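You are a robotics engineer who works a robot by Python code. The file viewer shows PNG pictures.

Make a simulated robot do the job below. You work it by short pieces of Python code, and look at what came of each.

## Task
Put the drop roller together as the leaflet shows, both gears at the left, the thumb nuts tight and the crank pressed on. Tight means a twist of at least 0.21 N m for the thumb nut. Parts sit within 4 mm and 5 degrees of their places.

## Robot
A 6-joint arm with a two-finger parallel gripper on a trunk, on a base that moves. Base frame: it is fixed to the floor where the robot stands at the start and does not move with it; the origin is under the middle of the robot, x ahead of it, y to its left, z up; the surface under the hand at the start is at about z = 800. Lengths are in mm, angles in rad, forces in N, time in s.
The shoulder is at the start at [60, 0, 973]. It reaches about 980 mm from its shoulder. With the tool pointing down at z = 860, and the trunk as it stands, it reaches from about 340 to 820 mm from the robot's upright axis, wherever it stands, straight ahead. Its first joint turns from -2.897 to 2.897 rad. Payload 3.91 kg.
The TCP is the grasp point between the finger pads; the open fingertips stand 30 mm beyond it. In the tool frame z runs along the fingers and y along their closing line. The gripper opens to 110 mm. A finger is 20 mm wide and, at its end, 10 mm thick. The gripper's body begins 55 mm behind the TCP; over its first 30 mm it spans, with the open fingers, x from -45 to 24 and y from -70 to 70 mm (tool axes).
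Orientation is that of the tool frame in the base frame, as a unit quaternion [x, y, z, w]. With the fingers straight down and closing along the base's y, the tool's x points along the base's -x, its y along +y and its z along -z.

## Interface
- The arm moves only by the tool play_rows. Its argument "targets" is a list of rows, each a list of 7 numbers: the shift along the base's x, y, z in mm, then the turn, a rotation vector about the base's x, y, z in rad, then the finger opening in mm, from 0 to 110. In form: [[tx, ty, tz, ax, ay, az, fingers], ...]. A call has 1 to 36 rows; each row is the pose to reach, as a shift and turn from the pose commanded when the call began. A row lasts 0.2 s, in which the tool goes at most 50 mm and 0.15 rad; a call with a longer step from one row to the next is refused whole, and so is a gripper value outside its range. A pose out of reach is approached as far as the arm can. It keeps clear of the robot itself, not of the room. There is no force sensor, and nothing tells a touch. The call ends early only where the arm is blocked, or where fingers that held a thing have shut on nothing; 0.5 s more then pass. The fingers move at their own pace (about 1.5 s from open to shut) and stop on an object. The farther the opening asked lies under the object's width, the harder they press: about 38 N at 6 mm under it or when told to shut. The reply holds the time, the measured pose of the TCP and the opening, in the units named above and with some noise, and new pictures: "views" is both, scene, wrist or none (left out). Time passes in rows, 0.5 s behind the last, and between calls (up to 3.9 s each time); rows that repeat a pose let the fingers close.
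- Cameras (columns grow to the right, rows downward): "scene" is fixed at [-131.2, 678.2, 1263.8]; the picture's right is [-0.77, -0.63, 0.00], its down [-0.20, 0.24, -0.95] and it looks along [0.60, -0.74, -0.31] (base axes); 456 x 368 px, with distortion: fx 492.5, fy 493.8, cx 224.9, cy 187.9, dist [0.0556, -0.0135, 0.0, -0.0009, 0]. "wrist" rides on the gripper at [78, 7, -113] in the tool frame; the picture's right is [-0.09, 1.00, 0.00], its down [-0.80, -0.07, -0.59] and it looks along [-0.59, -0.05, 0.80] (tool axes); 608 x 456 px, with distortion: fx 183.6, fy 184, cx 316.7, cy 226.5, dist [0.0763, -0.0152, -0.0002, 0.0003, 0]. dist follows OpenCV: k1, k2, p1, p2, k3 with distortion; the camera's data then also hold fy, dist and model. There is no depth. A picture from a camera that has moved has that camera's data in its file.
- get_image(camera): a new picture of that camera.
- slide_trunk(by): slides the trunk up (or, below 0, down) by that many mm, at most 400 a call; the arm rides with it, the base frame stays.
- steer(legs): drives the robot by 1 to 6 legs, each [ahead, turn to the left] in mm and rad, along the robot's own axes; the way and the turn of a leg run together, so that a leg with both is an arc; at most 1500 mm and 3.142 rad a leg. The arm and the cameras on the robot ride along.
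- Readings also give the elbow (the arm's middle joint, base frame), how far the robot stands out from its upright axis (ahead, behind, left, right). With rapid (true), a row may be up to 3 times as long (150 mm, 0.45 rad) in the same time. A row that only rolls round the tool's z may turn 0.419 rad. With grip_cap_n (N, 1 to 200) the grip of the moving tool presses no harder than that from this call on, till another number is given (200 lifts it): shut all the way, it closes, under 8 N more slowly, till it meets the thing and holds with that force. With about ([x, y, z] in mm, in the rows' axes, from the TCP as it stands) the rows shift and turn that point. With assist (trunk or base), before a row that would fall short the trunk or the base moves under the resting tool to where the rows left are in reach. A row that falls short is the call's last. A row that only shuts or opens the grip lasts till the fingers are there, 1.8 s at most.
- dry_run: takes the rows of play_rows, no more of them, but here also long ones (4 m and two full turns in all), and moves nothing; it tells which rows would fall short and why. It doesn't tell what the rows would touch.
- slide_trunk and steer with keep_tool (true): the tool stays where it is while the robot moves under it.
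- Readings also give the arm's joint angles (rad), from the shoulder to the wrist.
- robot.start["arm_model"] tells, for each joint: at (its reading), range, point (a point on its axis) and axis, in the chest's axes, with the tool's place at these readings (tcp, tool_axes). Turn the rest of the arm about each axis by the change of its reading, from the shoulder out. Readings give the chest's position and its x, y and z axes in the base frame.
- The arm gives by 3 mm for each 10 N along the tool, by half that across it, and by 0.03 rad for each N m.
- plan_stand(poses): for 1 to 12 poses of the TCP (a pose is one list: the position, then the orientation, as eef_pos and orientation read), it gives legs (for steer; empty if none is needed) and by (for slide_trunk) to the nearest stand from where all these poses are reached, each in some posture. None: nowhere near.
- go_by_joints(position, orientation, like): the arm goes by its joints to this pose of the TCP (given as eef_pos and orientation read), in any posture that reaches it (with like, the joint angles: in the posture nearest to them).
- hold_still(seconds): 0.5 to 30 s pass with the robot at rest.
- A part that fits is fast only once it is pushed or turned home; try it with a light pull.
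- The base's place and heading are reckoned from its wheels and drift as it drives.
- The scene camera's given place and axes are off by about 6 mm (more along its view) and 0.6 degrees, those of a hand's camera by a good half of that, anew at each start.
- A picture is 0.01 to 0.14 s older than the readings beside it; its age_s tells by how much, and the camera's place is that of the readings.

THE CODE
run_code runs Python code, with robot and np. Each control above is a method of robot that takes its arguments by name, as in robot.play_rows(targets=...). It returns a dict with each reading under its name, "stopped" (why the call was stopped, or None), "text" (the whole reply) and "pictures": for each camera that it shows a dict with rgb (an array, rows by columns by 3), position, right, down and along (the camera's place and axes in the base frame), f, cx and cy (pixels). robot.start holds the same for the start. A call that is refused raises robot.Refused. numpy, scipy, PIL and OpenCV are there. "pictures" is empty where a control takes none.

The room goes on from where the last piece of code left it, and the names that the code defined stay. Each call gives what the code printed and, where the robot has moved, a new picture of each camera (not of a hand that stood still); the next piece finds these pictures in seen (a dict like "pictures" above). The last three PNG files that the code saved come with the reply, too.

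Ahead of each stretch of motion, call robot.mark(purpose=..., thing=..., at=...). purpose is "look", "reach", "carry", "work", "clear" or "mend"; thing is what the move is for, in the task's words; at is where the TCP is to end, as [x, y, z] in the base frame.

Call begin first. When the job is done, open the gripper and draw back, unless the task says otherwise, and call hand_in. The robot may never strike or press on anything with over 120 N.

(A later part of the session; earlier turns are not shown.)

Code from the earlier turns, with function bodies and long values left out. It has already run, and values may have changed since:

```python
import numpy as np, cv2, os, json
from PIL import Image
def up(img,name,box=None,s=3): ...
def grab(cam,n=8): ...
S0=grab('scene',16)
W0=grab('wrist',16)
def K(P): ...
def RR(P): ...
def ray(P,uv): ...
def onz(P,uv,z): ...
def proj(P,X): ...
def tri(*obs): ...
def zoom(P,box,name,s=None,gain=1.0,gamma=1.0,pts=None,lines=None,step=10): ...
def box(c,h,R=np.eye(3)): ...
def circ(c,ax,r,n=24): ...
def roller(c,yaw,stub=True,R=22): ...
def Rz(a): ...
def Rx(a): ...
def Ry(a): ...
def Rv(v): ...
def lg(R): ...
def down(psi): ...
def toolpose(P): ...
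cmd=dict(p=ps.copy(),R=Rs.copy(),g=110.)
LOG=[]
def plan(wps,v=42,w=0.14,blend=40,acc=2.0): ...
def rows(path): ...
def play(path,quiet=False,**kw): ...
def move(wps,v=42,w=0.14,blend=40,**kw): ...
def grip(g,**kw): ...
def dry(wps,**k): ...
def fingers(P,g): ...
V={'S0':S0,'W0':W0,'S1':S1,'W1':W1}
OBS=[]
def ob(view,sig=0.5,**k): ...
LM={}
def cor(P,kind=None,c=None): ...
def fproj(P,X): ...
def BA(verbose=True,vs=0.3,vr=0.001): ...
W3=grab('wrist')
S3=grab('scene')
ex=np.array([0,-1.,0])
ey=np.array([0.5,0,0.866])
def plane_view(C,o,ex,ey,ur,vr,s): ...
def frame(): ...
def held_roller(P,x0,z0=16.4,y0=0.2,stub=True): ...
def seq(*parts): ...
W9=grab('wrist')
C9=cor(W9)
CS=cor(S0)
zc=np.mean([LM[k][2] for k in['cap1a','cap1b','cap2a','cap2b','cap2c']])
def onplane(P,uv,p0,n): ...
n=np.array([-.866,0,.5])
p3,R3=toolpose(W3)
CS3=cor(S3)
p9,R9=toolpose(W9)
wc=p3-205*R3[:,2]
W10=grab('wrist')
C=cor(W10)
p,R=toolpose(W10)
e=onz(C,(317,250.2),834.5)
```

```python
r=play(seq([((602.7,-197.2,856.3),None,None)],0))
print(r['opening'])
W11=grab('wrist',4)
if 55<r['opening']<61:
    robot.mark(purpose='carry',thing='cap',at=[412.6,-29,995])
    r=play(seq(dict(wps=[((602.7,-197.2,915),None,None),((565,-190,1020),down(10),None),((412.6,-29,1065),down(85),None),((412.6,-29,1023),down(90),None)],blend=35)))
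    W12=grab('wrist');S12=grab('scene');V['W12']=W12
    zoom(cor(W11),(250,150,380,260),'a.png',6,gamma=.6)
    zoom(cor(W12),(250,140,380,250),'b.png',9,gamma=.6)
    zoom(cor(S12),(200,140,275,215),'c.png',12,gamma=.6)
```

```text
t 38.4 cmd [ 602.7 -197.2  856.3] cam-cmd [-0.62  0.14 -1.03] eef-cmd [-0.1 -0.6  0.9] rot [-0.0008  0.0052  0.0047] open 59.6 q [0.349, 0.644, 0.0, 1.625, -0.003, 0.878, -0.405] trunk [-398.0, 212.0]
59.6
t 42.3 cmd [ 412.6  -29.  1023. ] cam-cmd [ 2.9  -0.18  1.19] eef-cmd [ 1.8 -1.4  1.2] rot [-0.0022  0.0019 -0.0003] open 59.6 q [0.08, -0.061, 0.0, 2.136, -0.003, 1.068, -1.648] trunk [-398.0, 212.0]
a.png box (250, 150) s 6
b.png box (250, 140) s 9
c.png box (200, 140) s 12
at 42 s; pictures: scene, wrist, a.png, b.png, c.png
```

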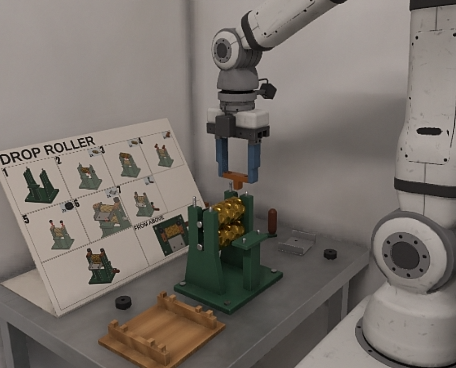

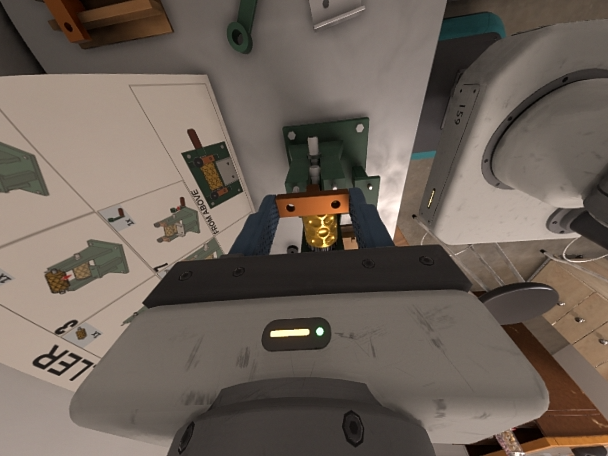

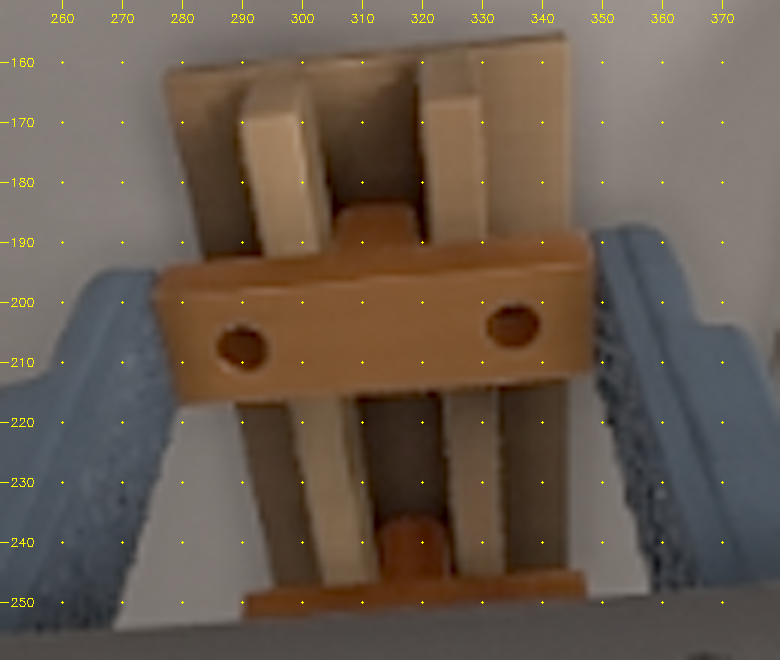

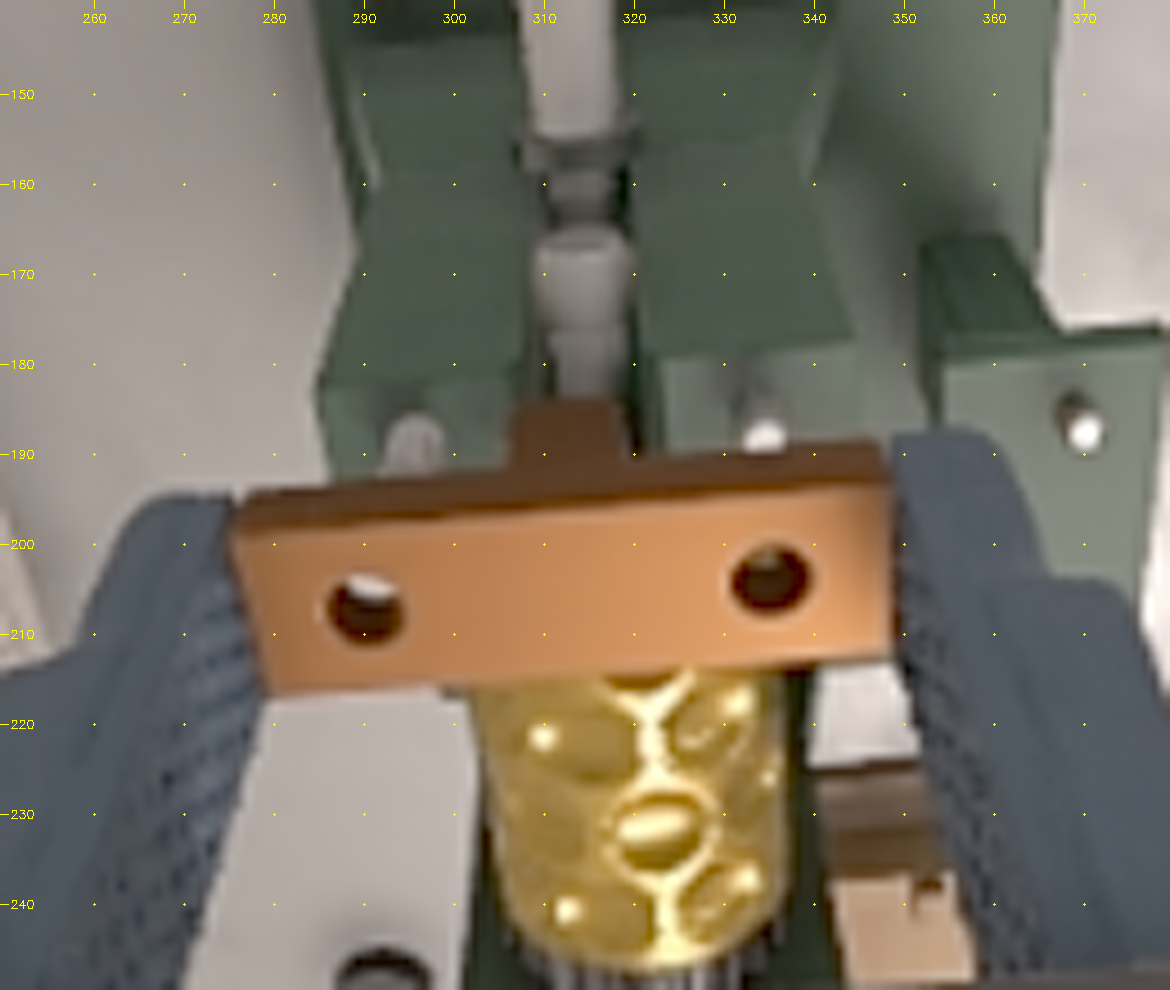

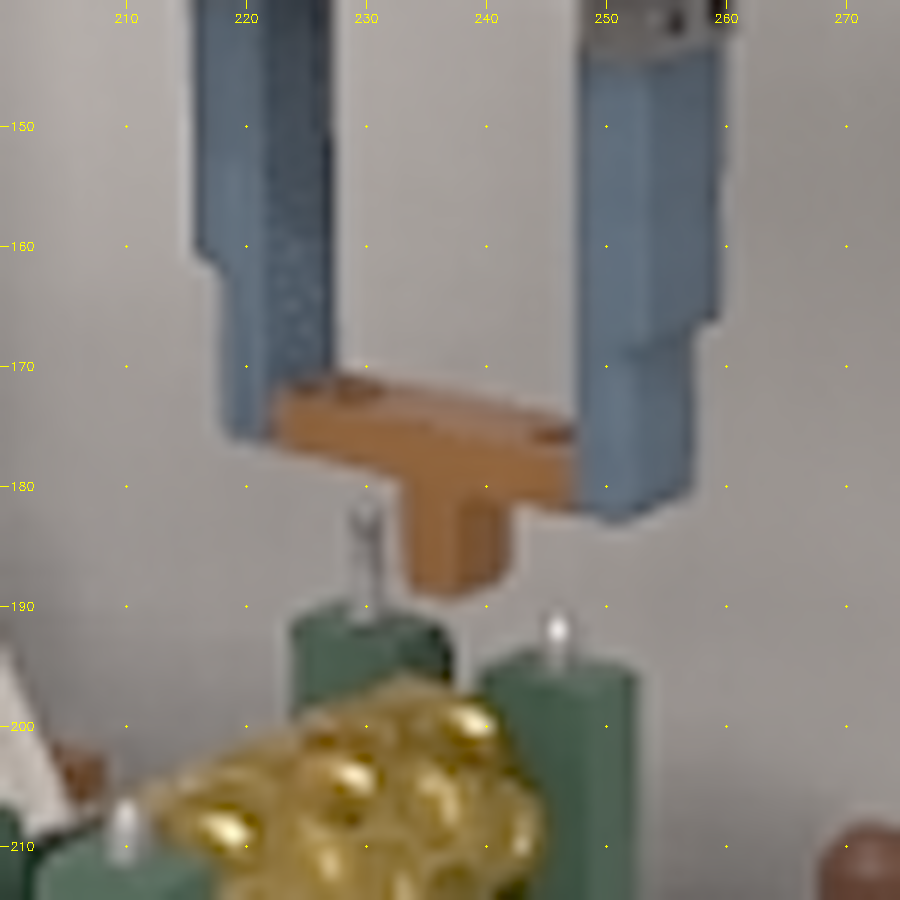

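```python
print(W12['position'],LOG[-1]['pictures']['wrist']['position'],grab('wrist',1)['position'])
ob('W12',rfo=(344.8,177.3),rbo=(284.8,182),pinR=(334.6,188.3),tpinR=(370.2,187.6),boltFR=(359.7,128),boltBR=(291.8,135.3))
C=cor(W12);p,R=toolpose(W12)
print({o[1]:(proj(C,LM[o[1]])[0]-o[2]).round(1) for o in OBS if o[0]=='W12'})
def inhand(P,uv,zt):
    p,R=toolpose(P);X=onplane(cor(P),uv,p+R[:,2]*zt,R[:,2]);return X,R.T@(X-p)
for zt in(20,21,22):
    a,ta=inhand(W12,(290.2,207.3),zt);b,tb=inhand(W12,(335.3,203.9),zt);print(zt,a.round(1),b.round(1),np.linalg.norm(a-b).round(2),ta.round(1),tb.round(1))
print(LM['studR'],LM['pinR'])
print(tri((C,(290.2,207.3)),(cor(S12),(228.7,171.8))),tri((C,(335.3,203.9)),(cor(S12),(245.5,175.3))))
zoom(C,(270,110,390,230),'a.png',9,gamma=.6,lines=frame())
```

```text
[ 408.4 -106.6 1136.8] [ 408.4 -106.6 1136.8] [ 408.4 -106.6 1136.8]
{'rfo': array([1., 0.]), 'rbo': array([0.7, 0.5]), 'pinR': array([ 0.8, -0.8]), 'tpinR': array([ 0.6, -0.4]), 'boltFR': array([ 0.4, -0.5]), 'boltBR': array([ 0.2, -0.3])}
20 [ 433.8  -30.6 1004.2] [ 396.5  -30.4 1004.2] 37.28 [  1.3 -18.3  20. ] [ 1.2 19.  20. ]
21 [ 434.   -30.  1003.2] [ 396.4  -29.8 1003.2] 37.57 [  0.7 -18.5  21. ] [ 0.6 19.  21. ]
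22 [ 434.2  -29.4 1002.2] [ 396.4  -29.2 1002.2] 37.85 [  0.2 -18.7  22. ] [-0.  19.1 22. ]
[431.42574262 -29.00854576 982.03157888] [393.69531828 -28.85028634 970.48447633]
(array([ 434.7,  -28.9, 1001.9]), [0.5, 0.5]) (array([ 396. ,  -29.3, 1001.9]), [0.4, 0.4])
a.png box (270, 110) s 9
at 42 s; pictures: a.png
```

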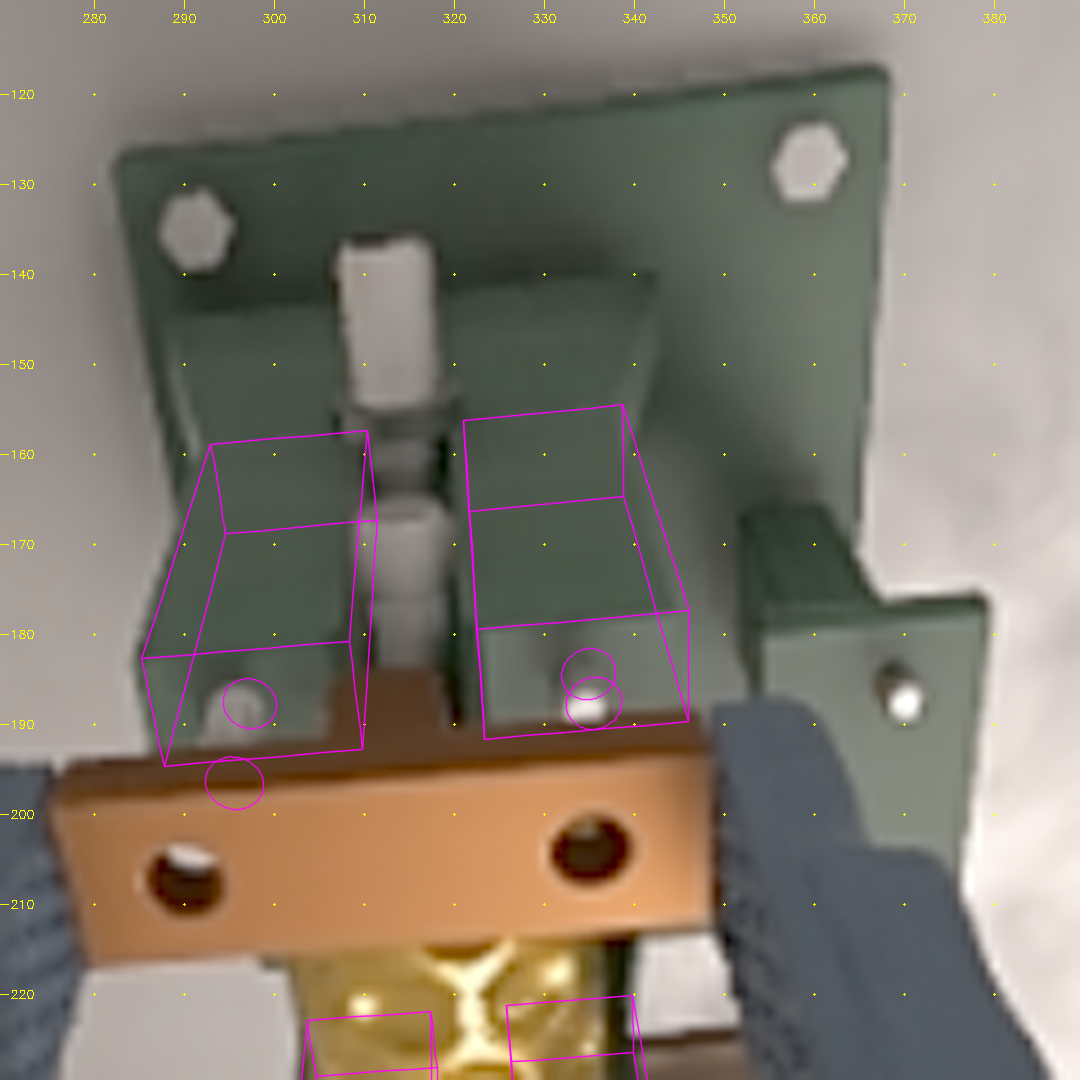

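```python
def rel(d,R=None,g=None,**k): return move([(cmd['p']+np.array(d,float),R,g)],**k)
r=rel((-1.8,0.5,-8),v=6)
W13=grab('wrist');S13=grab('scene');V['W13']=W13
C=cor(W13)
a,ta=inhand(W13,(290.2,207.3),22);b,tb=inhand(W13,(335.3,203.9),22);print(a,b)
zoom(C,(270,110,390,230),'a.png',9,gamma=.6,lines=frame())
zoom(cor(S13),(210,155,265,205),'c.png',16,gamma=.6)
```

```text
t 43.4 cmd [ 410.8  -28.5 1015. ] cam-cmd [ 0.44 -0.94 -0.69] eef-cmd [ 0.2 -0.3 -1.3] rot [-0.0017  0.0039 -0.0025] open 59.6 q [0.08, -0.058, 0.0, 2.159, -0.003, 1.044, -1.646] trunk [-398.0, 212.0]
[429.90311981 -29.69245487 992.2363891 ] [392.05318478 -29.4232744  992.38374629]
a.png box (270, 110) s 9
c.png box (210, 155) s 16
at 43 s; pictures: scene, wrist, a.png, c.png
```

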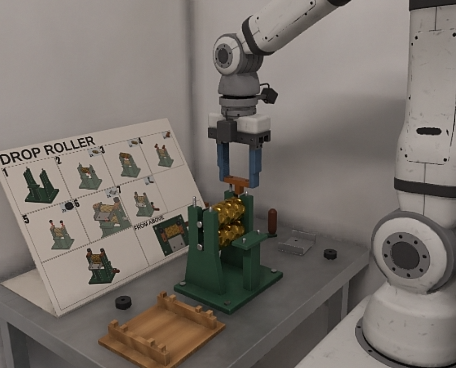

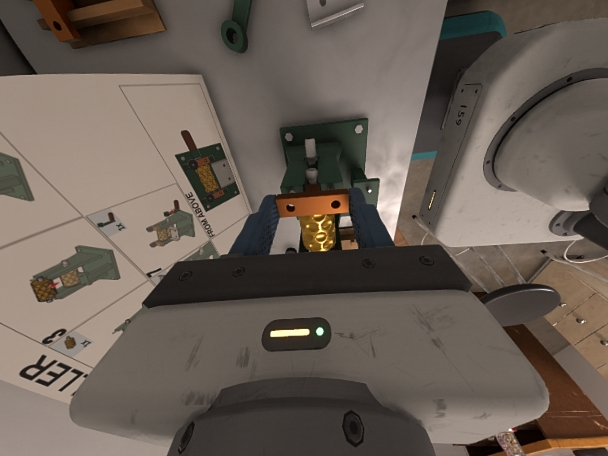

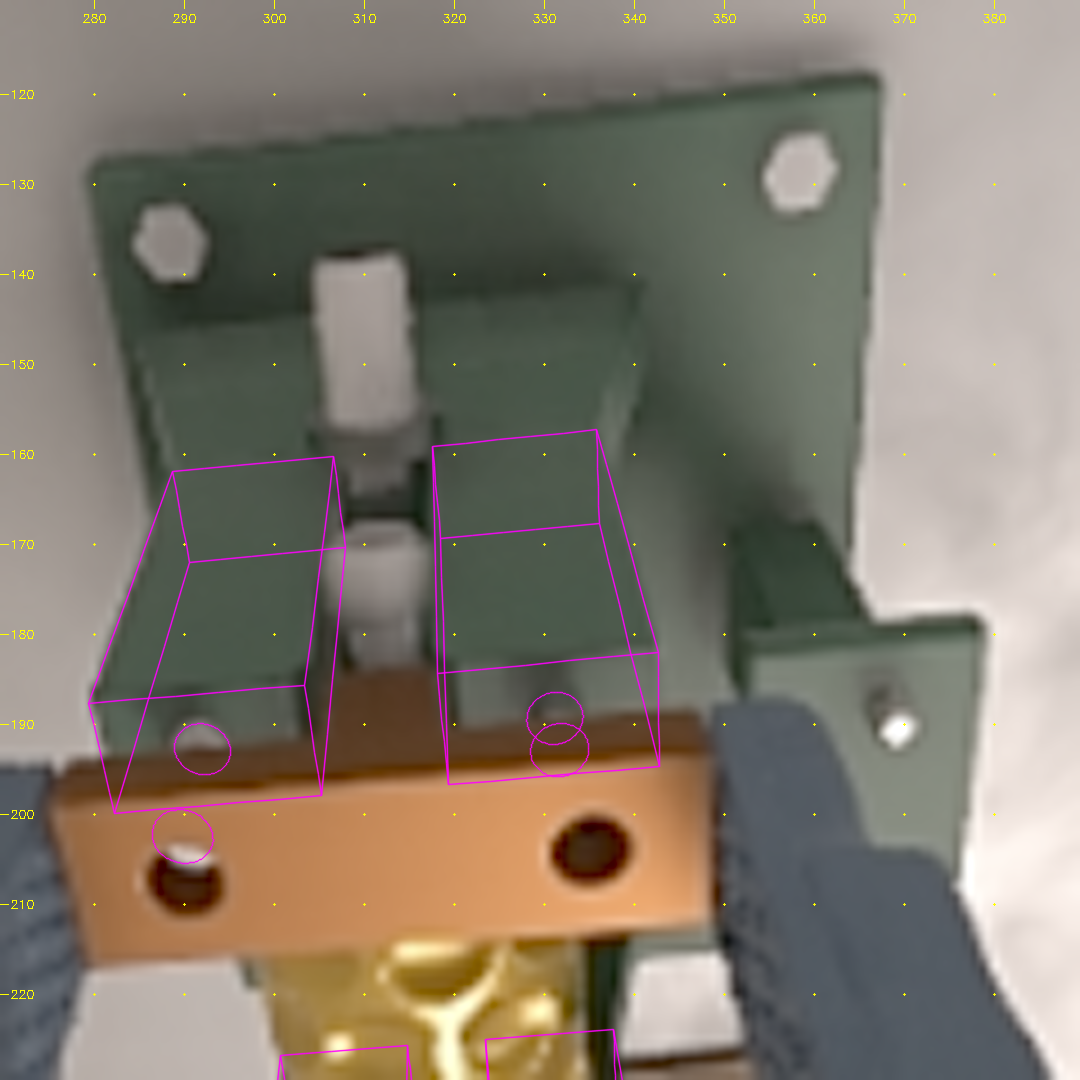

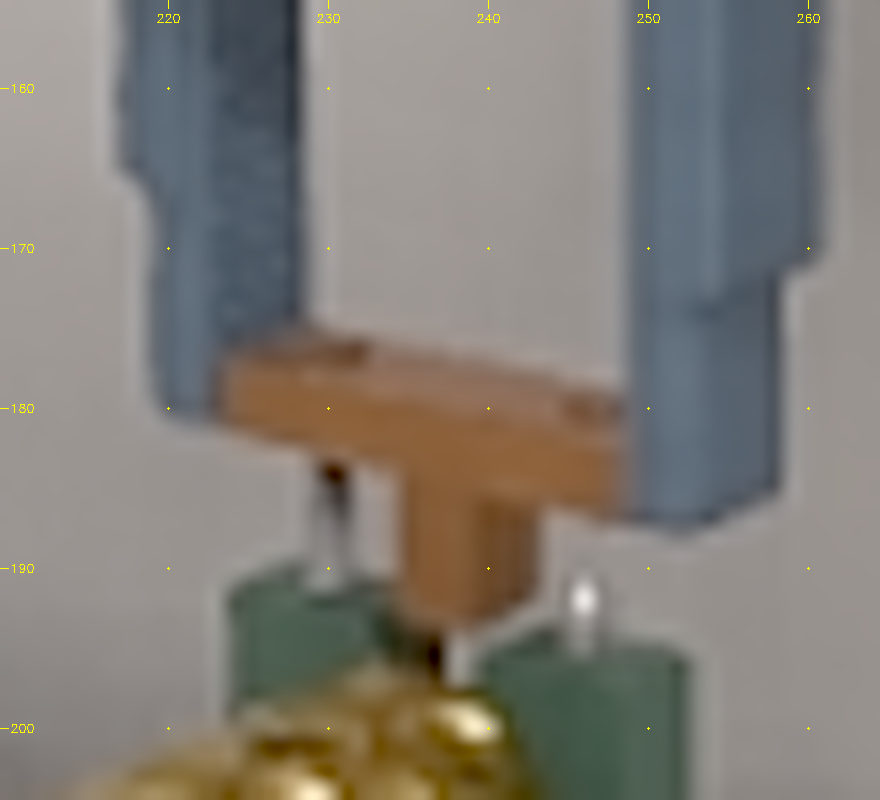

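```python
r=move([((412.0,-28.1,1014.5),None,None),((412.1,-28.1,1007),None,None)],v=3,blend=1)
W14=grab('wrist');S14=grab('scene')
zoom(cor(W14),(270,150,360,230),'a.png',10,gamma=.6,lines=frame())
zoom(cor(S14),(210,155,265,205),'c.png',14,gamma=.6)
```

```text
t 44.5 cmd [ 412.1  -28.1 1007. ] cam-cmd [ 1.17 -0.19 -0.28] eef-cmd [ 0.6 -0.2  0.8] rot [-0.0003  0.0034 -0.0034] open 59.6 q [0.079, -0.049, 0.0, 2.169, -0.003, 1.023, -1.646] trunk [-398.0, 212.0]
a.png box (270, 150) s 10
c.png box (210, 155) s 14
at 45 s; pictures: scene, wrist, a.png, c.png
```

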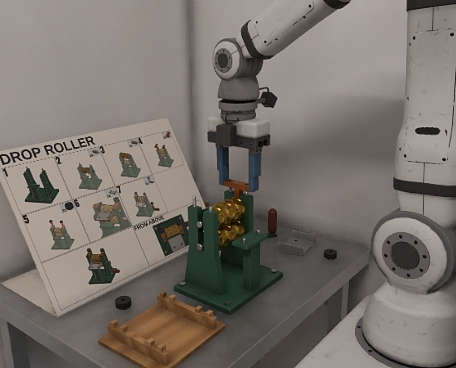

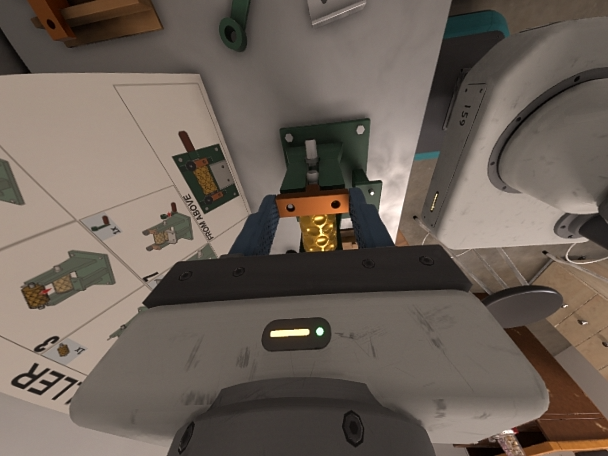

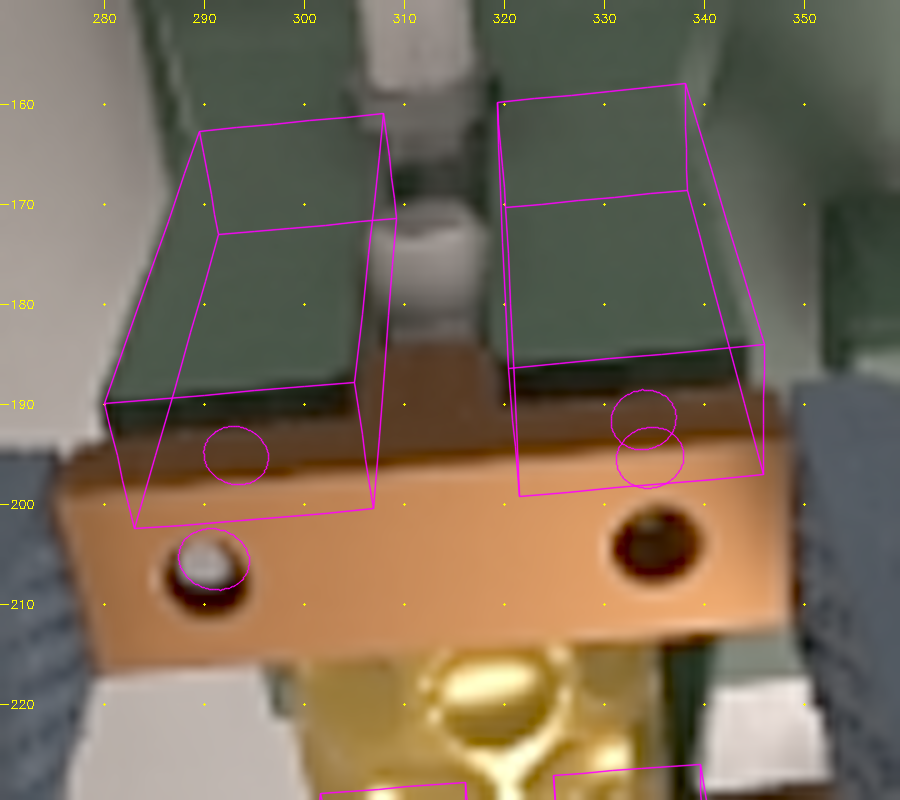

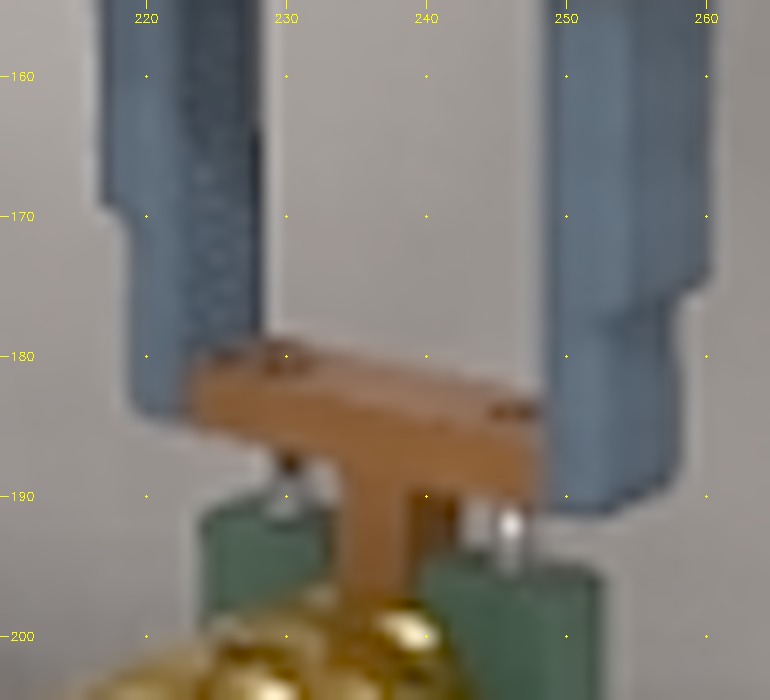

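```python
r=move([((412.2,-28.2,993.3),None,None)],v=4)
W15=grab('wrist');S15=grab('scene')
zoom(cor(W15),(270,150,360,230),'a.png',10,gamma=.6)
zoom(cor(S15),(210,165,265,215),'c.png',14,gamma=.6)
```

```text
t 45.9 cmd [412.2 -28.2 993.3] cam-cmd [ 0.5  -0.14  2.33] eef-cmd [0.2 0.7 0.9] rot [-0.0018 -0.0001 -0.0013] open 59.6 q [0.079, -0.033, 0.0, 2.19, -0.003, 0.984, -1.644] trunk [-398.0, 212.0]
a.png box (270, 150) s 10
c.png box (210, 165) s 14
at 46 s; pictures: scene, wrist, a.png, c.png
```

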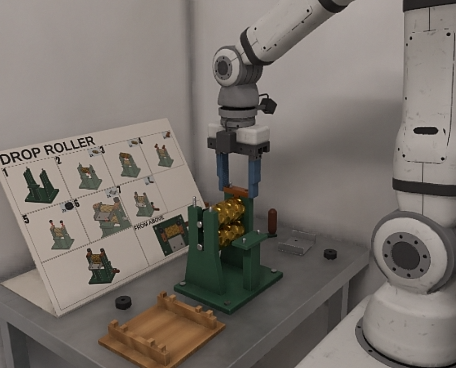

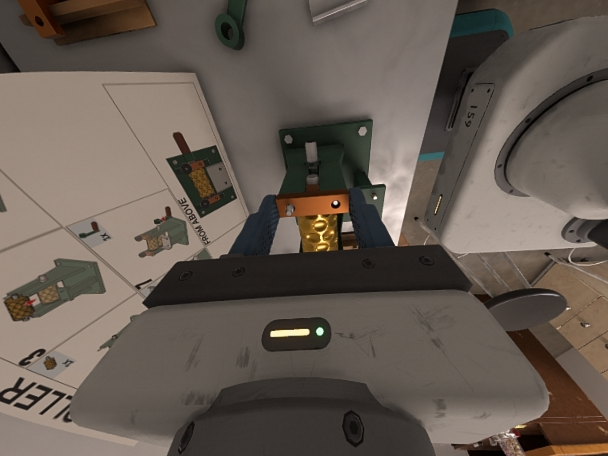

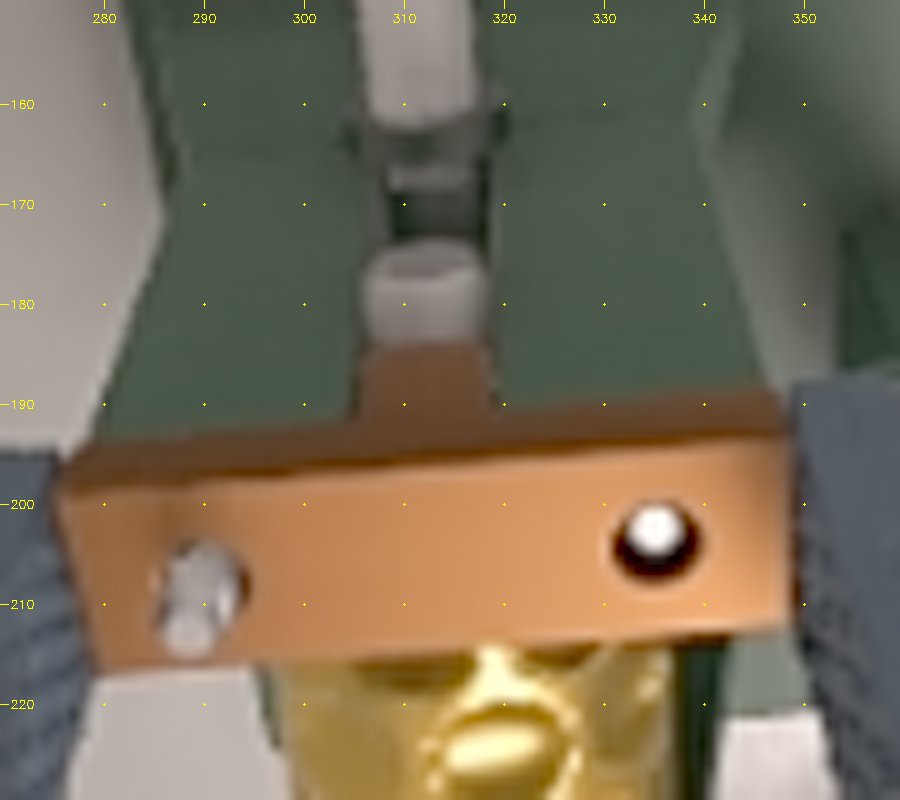

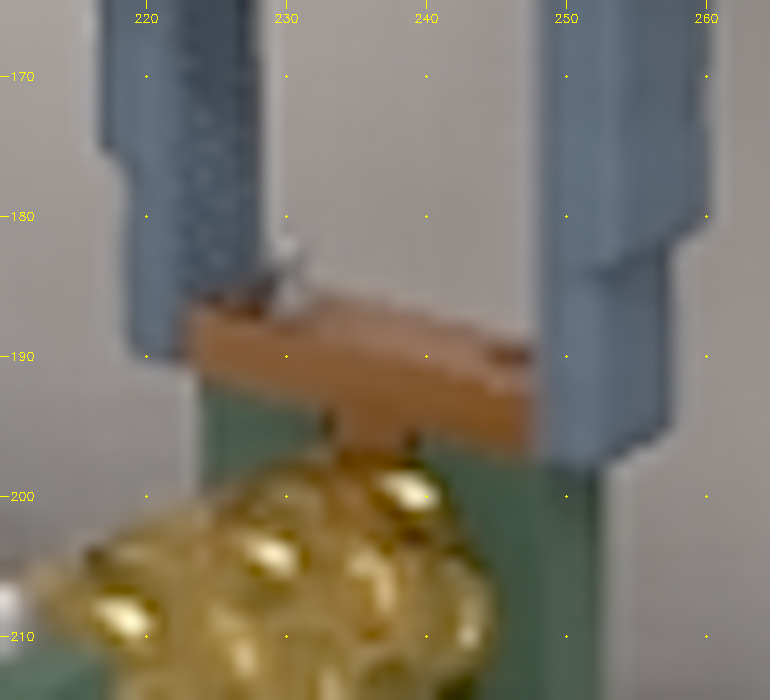

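```python
robot.mark(purpose='clear',thing='cap',at=[412.2,-28.2,1035])
r=play(seq(72,[((412.2,-28.2,1035),None,None)]))
W16=grab('wrist');S16=grab('scene');V['W16']=W16
robot.mark(purpose='reach',thing='second cap',at=[666.7,-193.4,857])
r=play(seq(dict(wps=[((560,-200,1010),down(10),None),((655,-201,915),down(3.2),None),((666.7,-193.6,885),None,70)],blend=50),dict(wps=[((666.7,-193.6,857.5),None,None)],v=15)))
W17=grab('wrist');V['W17']=W17
zoom(cor(W17),(250,150,380,260),'a.png',9,gamma=.6)
zoom(cor(S16),(210,165,265,215),'c.png',14,gamma=.6)
```

```text
t 47.5 cmd [ 412.2  -28.2 1035. ] cam-cmd [2.85 0.33 1.01] eef-cmd [1.9 2.1 1.1] rot [-0.0021 -0.0005 -0.0014] open 71.5 q [0.075, -0.077, 0.0, 2.115, -0.003, 1.1, -1.642] trunk [-398.0, 212.0]
t 51.8 cmd [ 666.7 -193.6  857.5] cam-cmd [ 1.31 -1.08  0.76] eef-cmd [ 0.7 -0.8  0. ] rot [-0.0007 -0.0023 -0.0021] open 71.5 q [0.309, 0.773, 0.0, 1.375, -0.002, 0.991, -0.361] trunk [-398.0, 212.0]
a.png box (250, 150) s 9
c.png box (210, 165) s 14
at 52 s; pictures: scene, wrist, a.png, c.png
```

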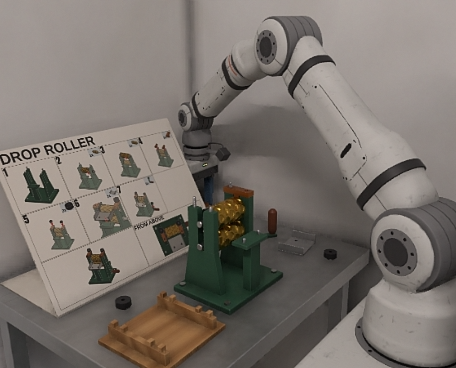

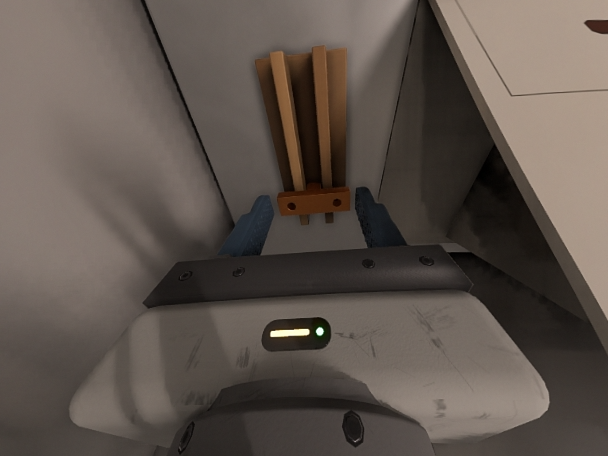

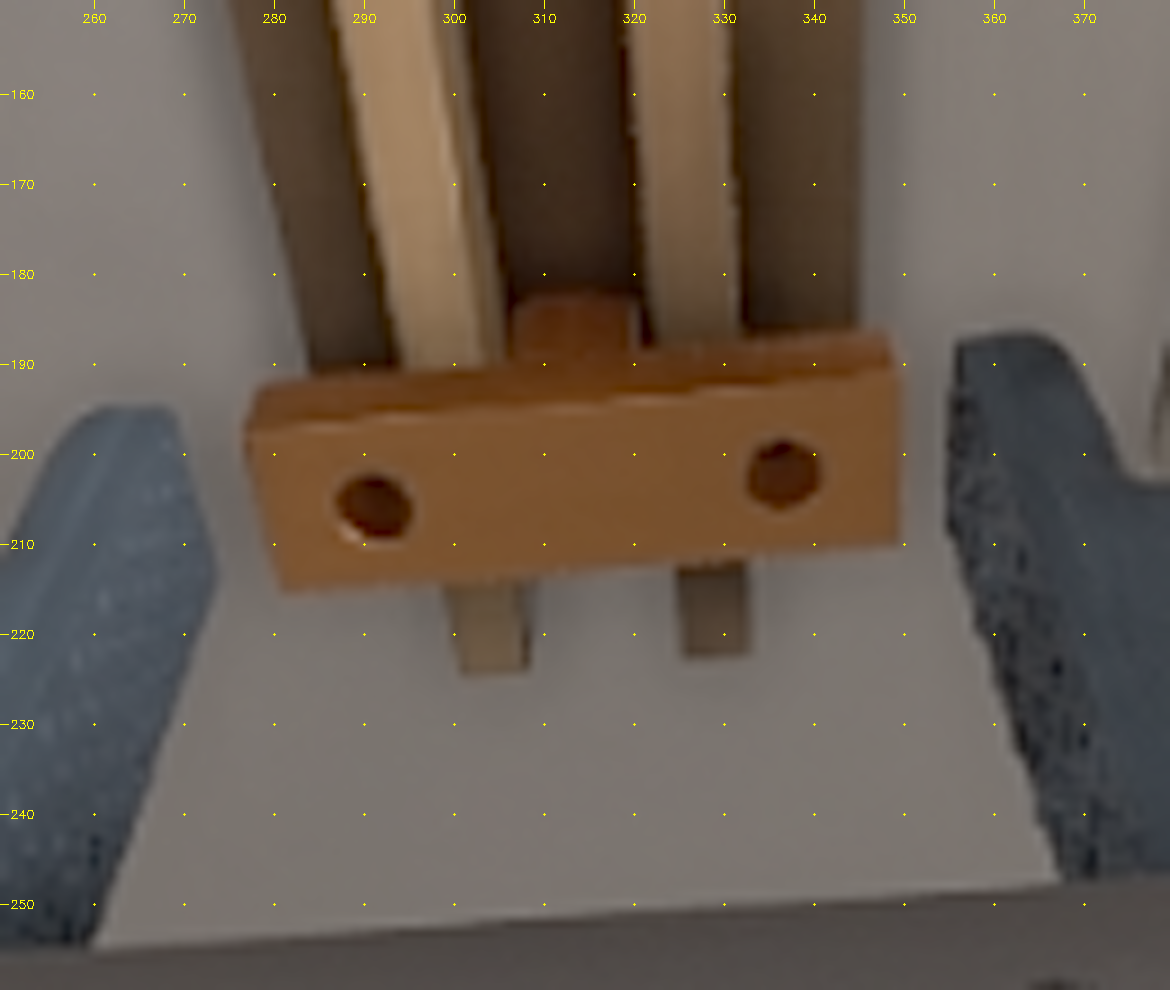

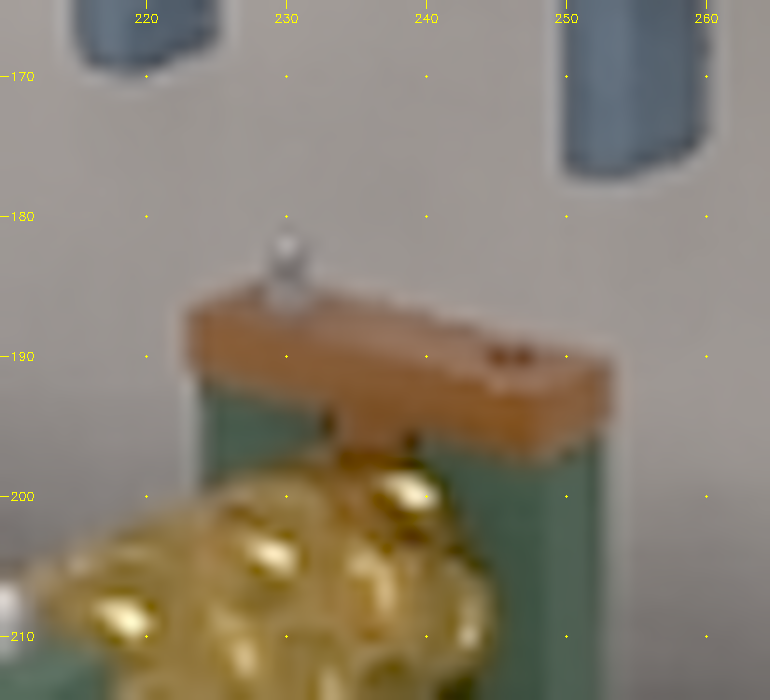

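```python
r=play([(np.array([666.6,-193.0,857.2]),cmd['R'],71.5),(np.array([666.6,-193.0,857.2]),cmd['R'],0)])
if 57<r['opening']<61:
    robot.mark(purpose='carry',thing='second cap',at=[412.4,74,995])
    r=play(seq(dict(wps=[((666.6,-193.0,900),None,None),((640,-200,945),None,None),((560,-190,1030),down(0),None),((470,-40,1072),down(-50),None),((412.3,73.8,1065),down(-86),None),((412.3,73.8,1020),down(-90),None)],blend=30)))
    W18=grab('wrist');S18=grab('scene');V['W18']=W18
    zoom(cor(W18),(250,120,370,230),'b.png',9,gamma=.6,lines=frame())
    zoom(cor(S18),(170,165,235,225),'c.png',14,gamma=.6)
```

```text
t 53.1 cmd [ 666.6 -193.   857.2] cam-cmd [-0.5  -0.1  -1.02] eef-cmd [ 0.3 -1.3 -0.4] rot [-0.0021 -0.0013 -0.0015] open 59.7 q [0.309, 0.773, 0.0, 1.377, -0.003, 0.99, -0.36] trunk [-398.0, 212.0]
t 57.3 cmd [ 412.3   73.8 1020. ] cam-cmd [ 0.54  2.15 -0.55] eef-cmd [ 0.6 -0.2  0.2] rot [0.003  0.0005 0.0024] open 59.7 q [-0.204, -0.049, 0.0, 2.135, 0.003, 1.056, 1.772] trunk [-398.0, 212.0]
b.png box (250, 120) s 9
c.png box (170, 165) s 14
at 57 s; pictures: scene, wrist, b.png, c.png
```

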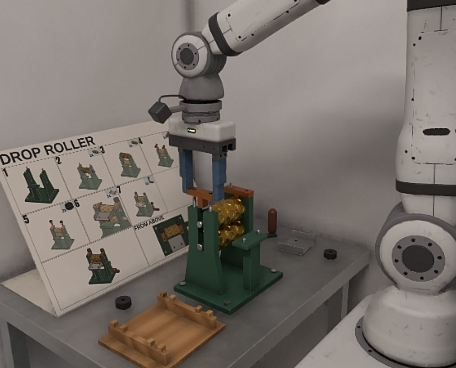

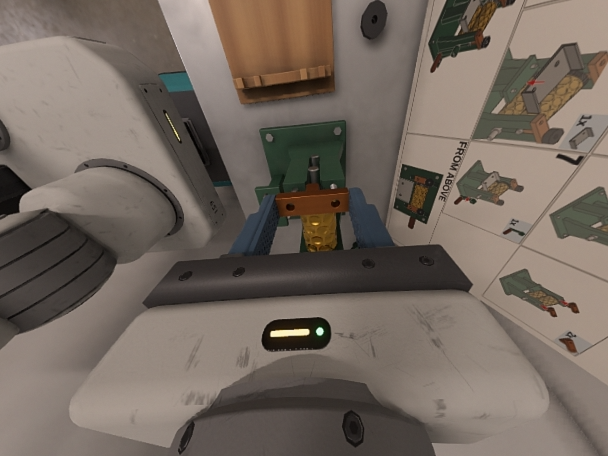

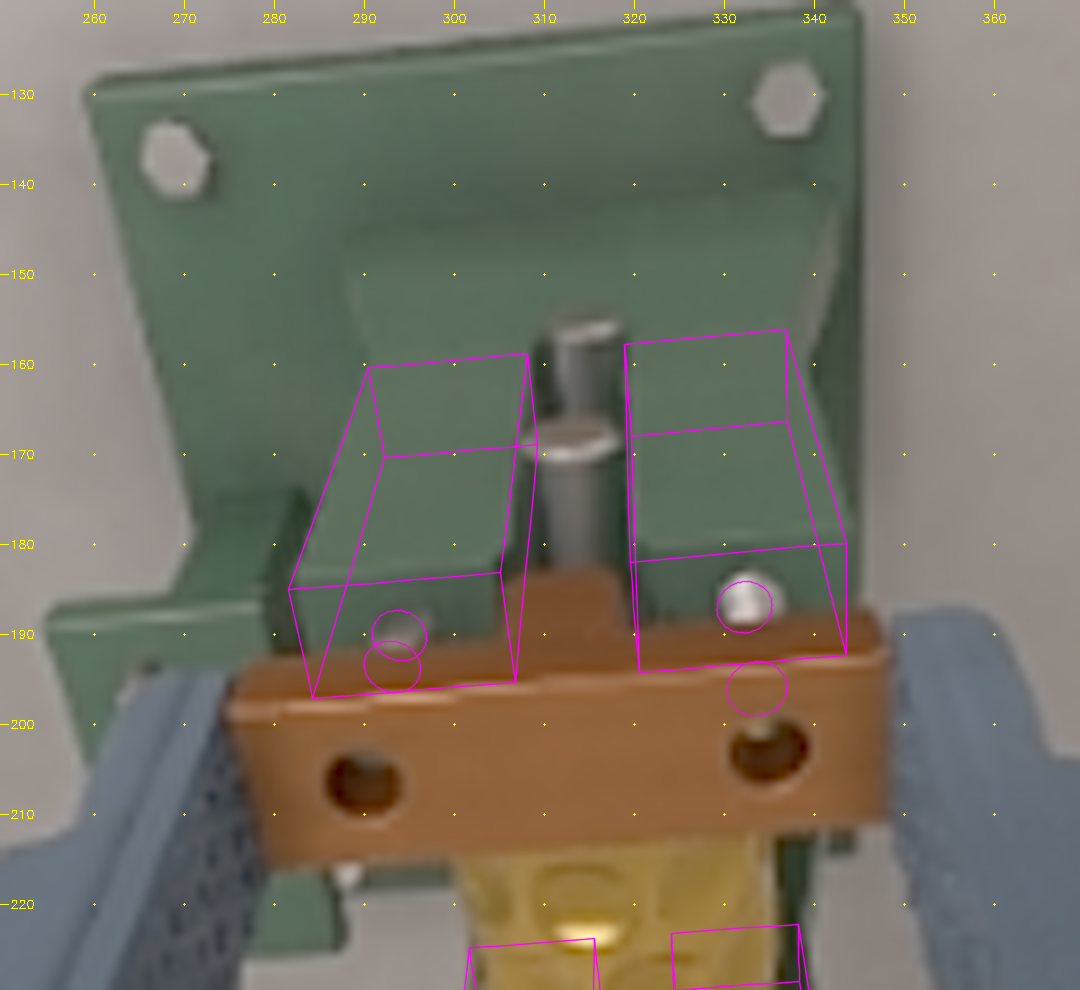

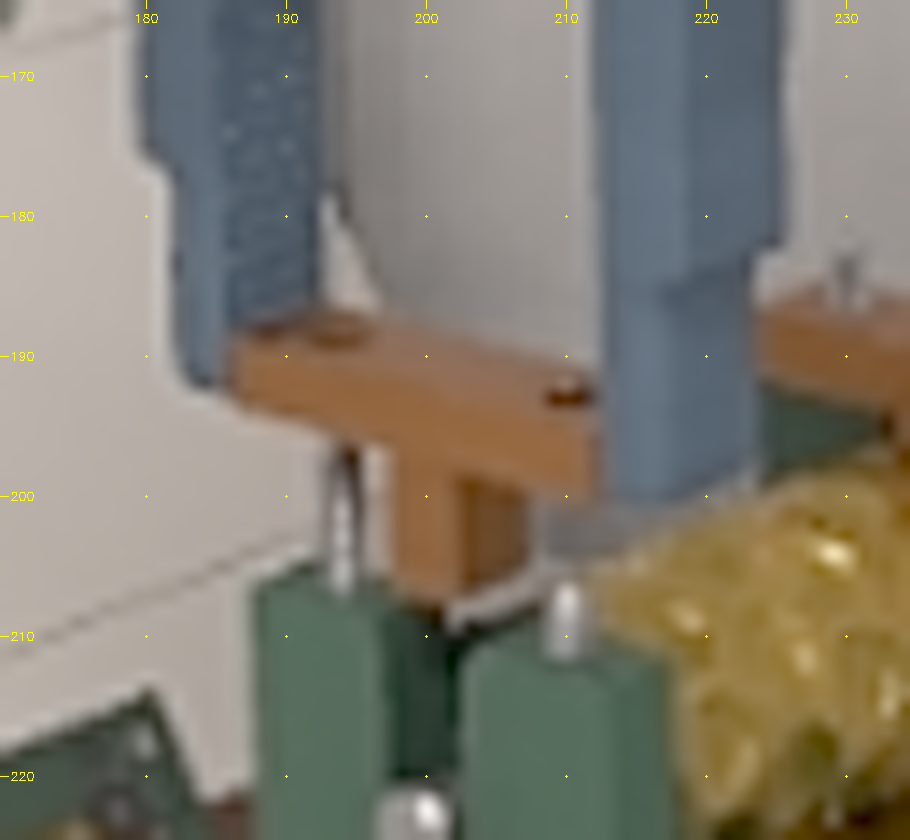

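```python
for zt in(22,23):
    a,ta=inhand(W18,(290.0,206.5),zt);b,tb=inhand(W18,(335.1,202.9),zt);print(zt,a.round(1),b.round(1),np.linalg.norm(a-b).round(2),ta.round(1),tb.round(1))
C=cor(W18)
print(tri((C,(290.0,206.5)),(cor(S18),(210,192.7))),tri((C,(335.1,202.9)),(cor(S18),(193.7,188.5))))
print(LM['pinL'],LM['studL'],onz(C,(332.5,186.7),963))
ob('W18',boltFL=(269,137.3),boltBL=(337.1,130.5),nut1=(376,20.3))
print({o[1]:(proj(C,LM[o[1]])[0]-o[2]).round(1) for o in OBS if o[0]=='W18'})
o=np.array([552,292.2,804.4])
Image.fromarray((255*np.clip(plane_view(C,o,ex,ey,(60,430),(0,300),3.4)/255,0,1)**.7).astype(np.uint8)).save('b.png')
```

```text
22 [394.   76.9 997.5] [431.8  77.  997.4] 37.74 [  0.9 -18.8  22. ] [ 0.9 19.  22. ]
23 [393.8  76.3 996.5] [431.9  76.4 996.4] 38.02 [  0.4 -19.   23. ] [ 0.4 19.  23. ]
(array([393.7,  76.1, 996.6]), [0.3, 0.3]) (array([431.5,  76.1, 996.7]), [0.5, 0.5])
[393.52005182  75.49066739 970.65255078] [432.10609541  75.47030594 981.76711648] [431.87955442  75.59584791 963.        ]
{'boltFL': array([-0.3,  0.6]), 'boltBL': array([-0.2,  0.8]), 'nut1': array([-1.4, -0.4])}
at 57 s; pictures: b.png
```

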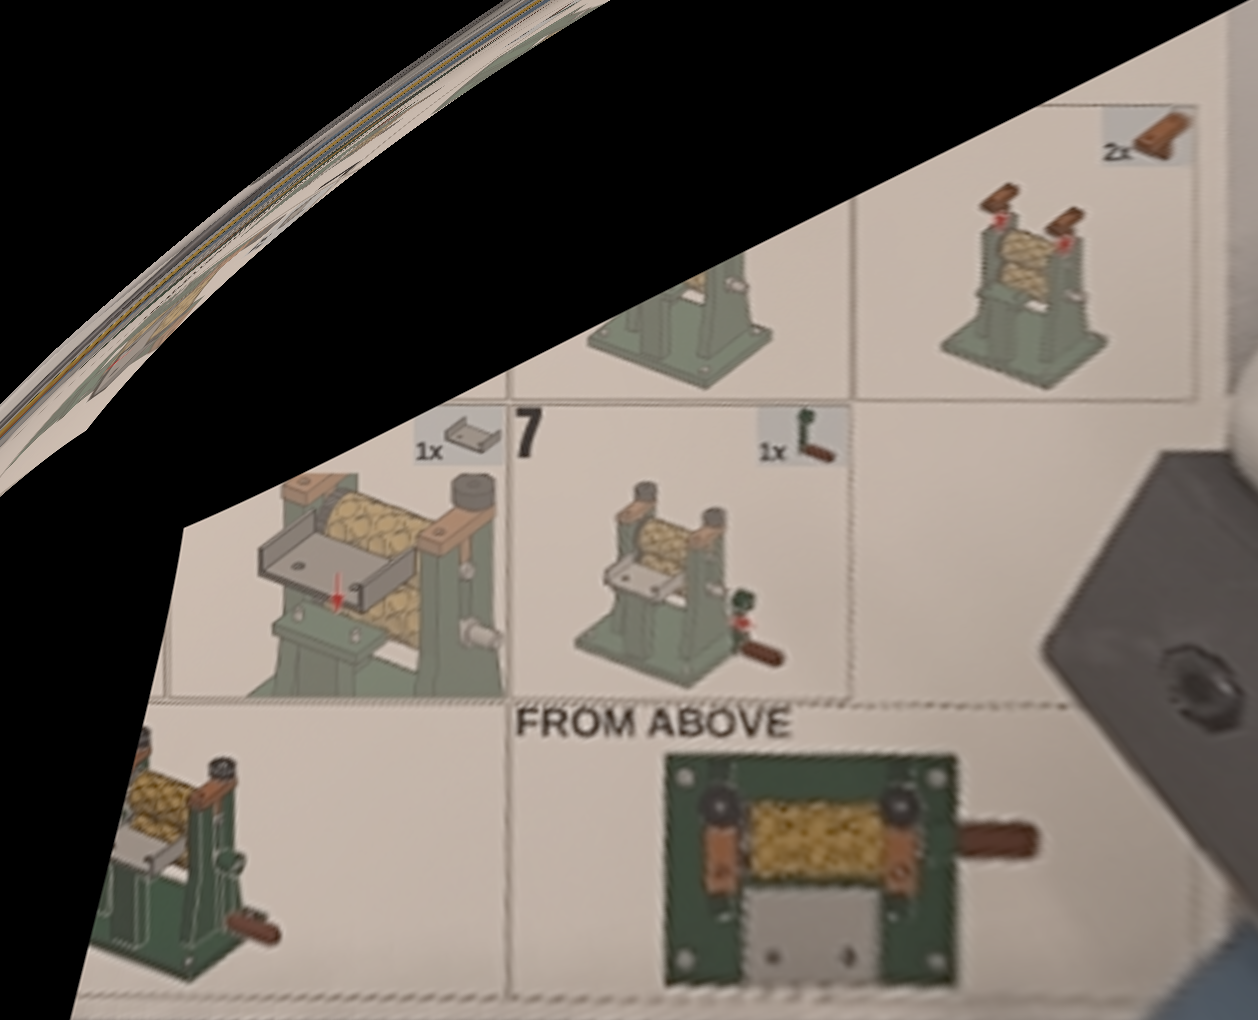

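```python
r=move([((412.3,73.3,1016),None,None),((412.3,73.3,1007),None,None)],v=4,blend=1)
if abs(r['tp'][2]-cmd['p'][2])<2.5:
    r=move([((412.3,73.3,993.8),None,None)],v=4)
W19=grab('wrist');S19=grab('scene')
zoom(cor(W19),(270,150,360,230),'a.png',10,gamma=.6)
zoom(cor(S19),(175,175,260,230),'c.png',14,gamma=.6)
```

```text
t 58.8 cmd [ 412.3   73.3 1007. ] cam-cmd [ 0.33  1.56 -0.05] eef-cmd [1.1 0.3 0. ] rot [ 0.004  -0.0015  0.0032] open 59.7 q [-0.202, -0.031, 0.0, 2.154, 0.003, 1.019, 1.77] trunk [-398.0, 212.0]
t 60.2 cmd [412.3  73.3 993.8] cam-cmd [0.1  0.28 2.1 ] eef-cmd [0.2 0.1 1.7] rot [0.0024 0.0014 0.0032] open 59.7 q [-0.202, -0.017, 0.0, 2.171, 0.003, 0.988, 1.77] trunk [-398.0, 212.0]
a.png box (270, 150) s 10
c.png box (175, 175) s 14
at 60 s; pictures: scene, wrist, a.png, c.png
```

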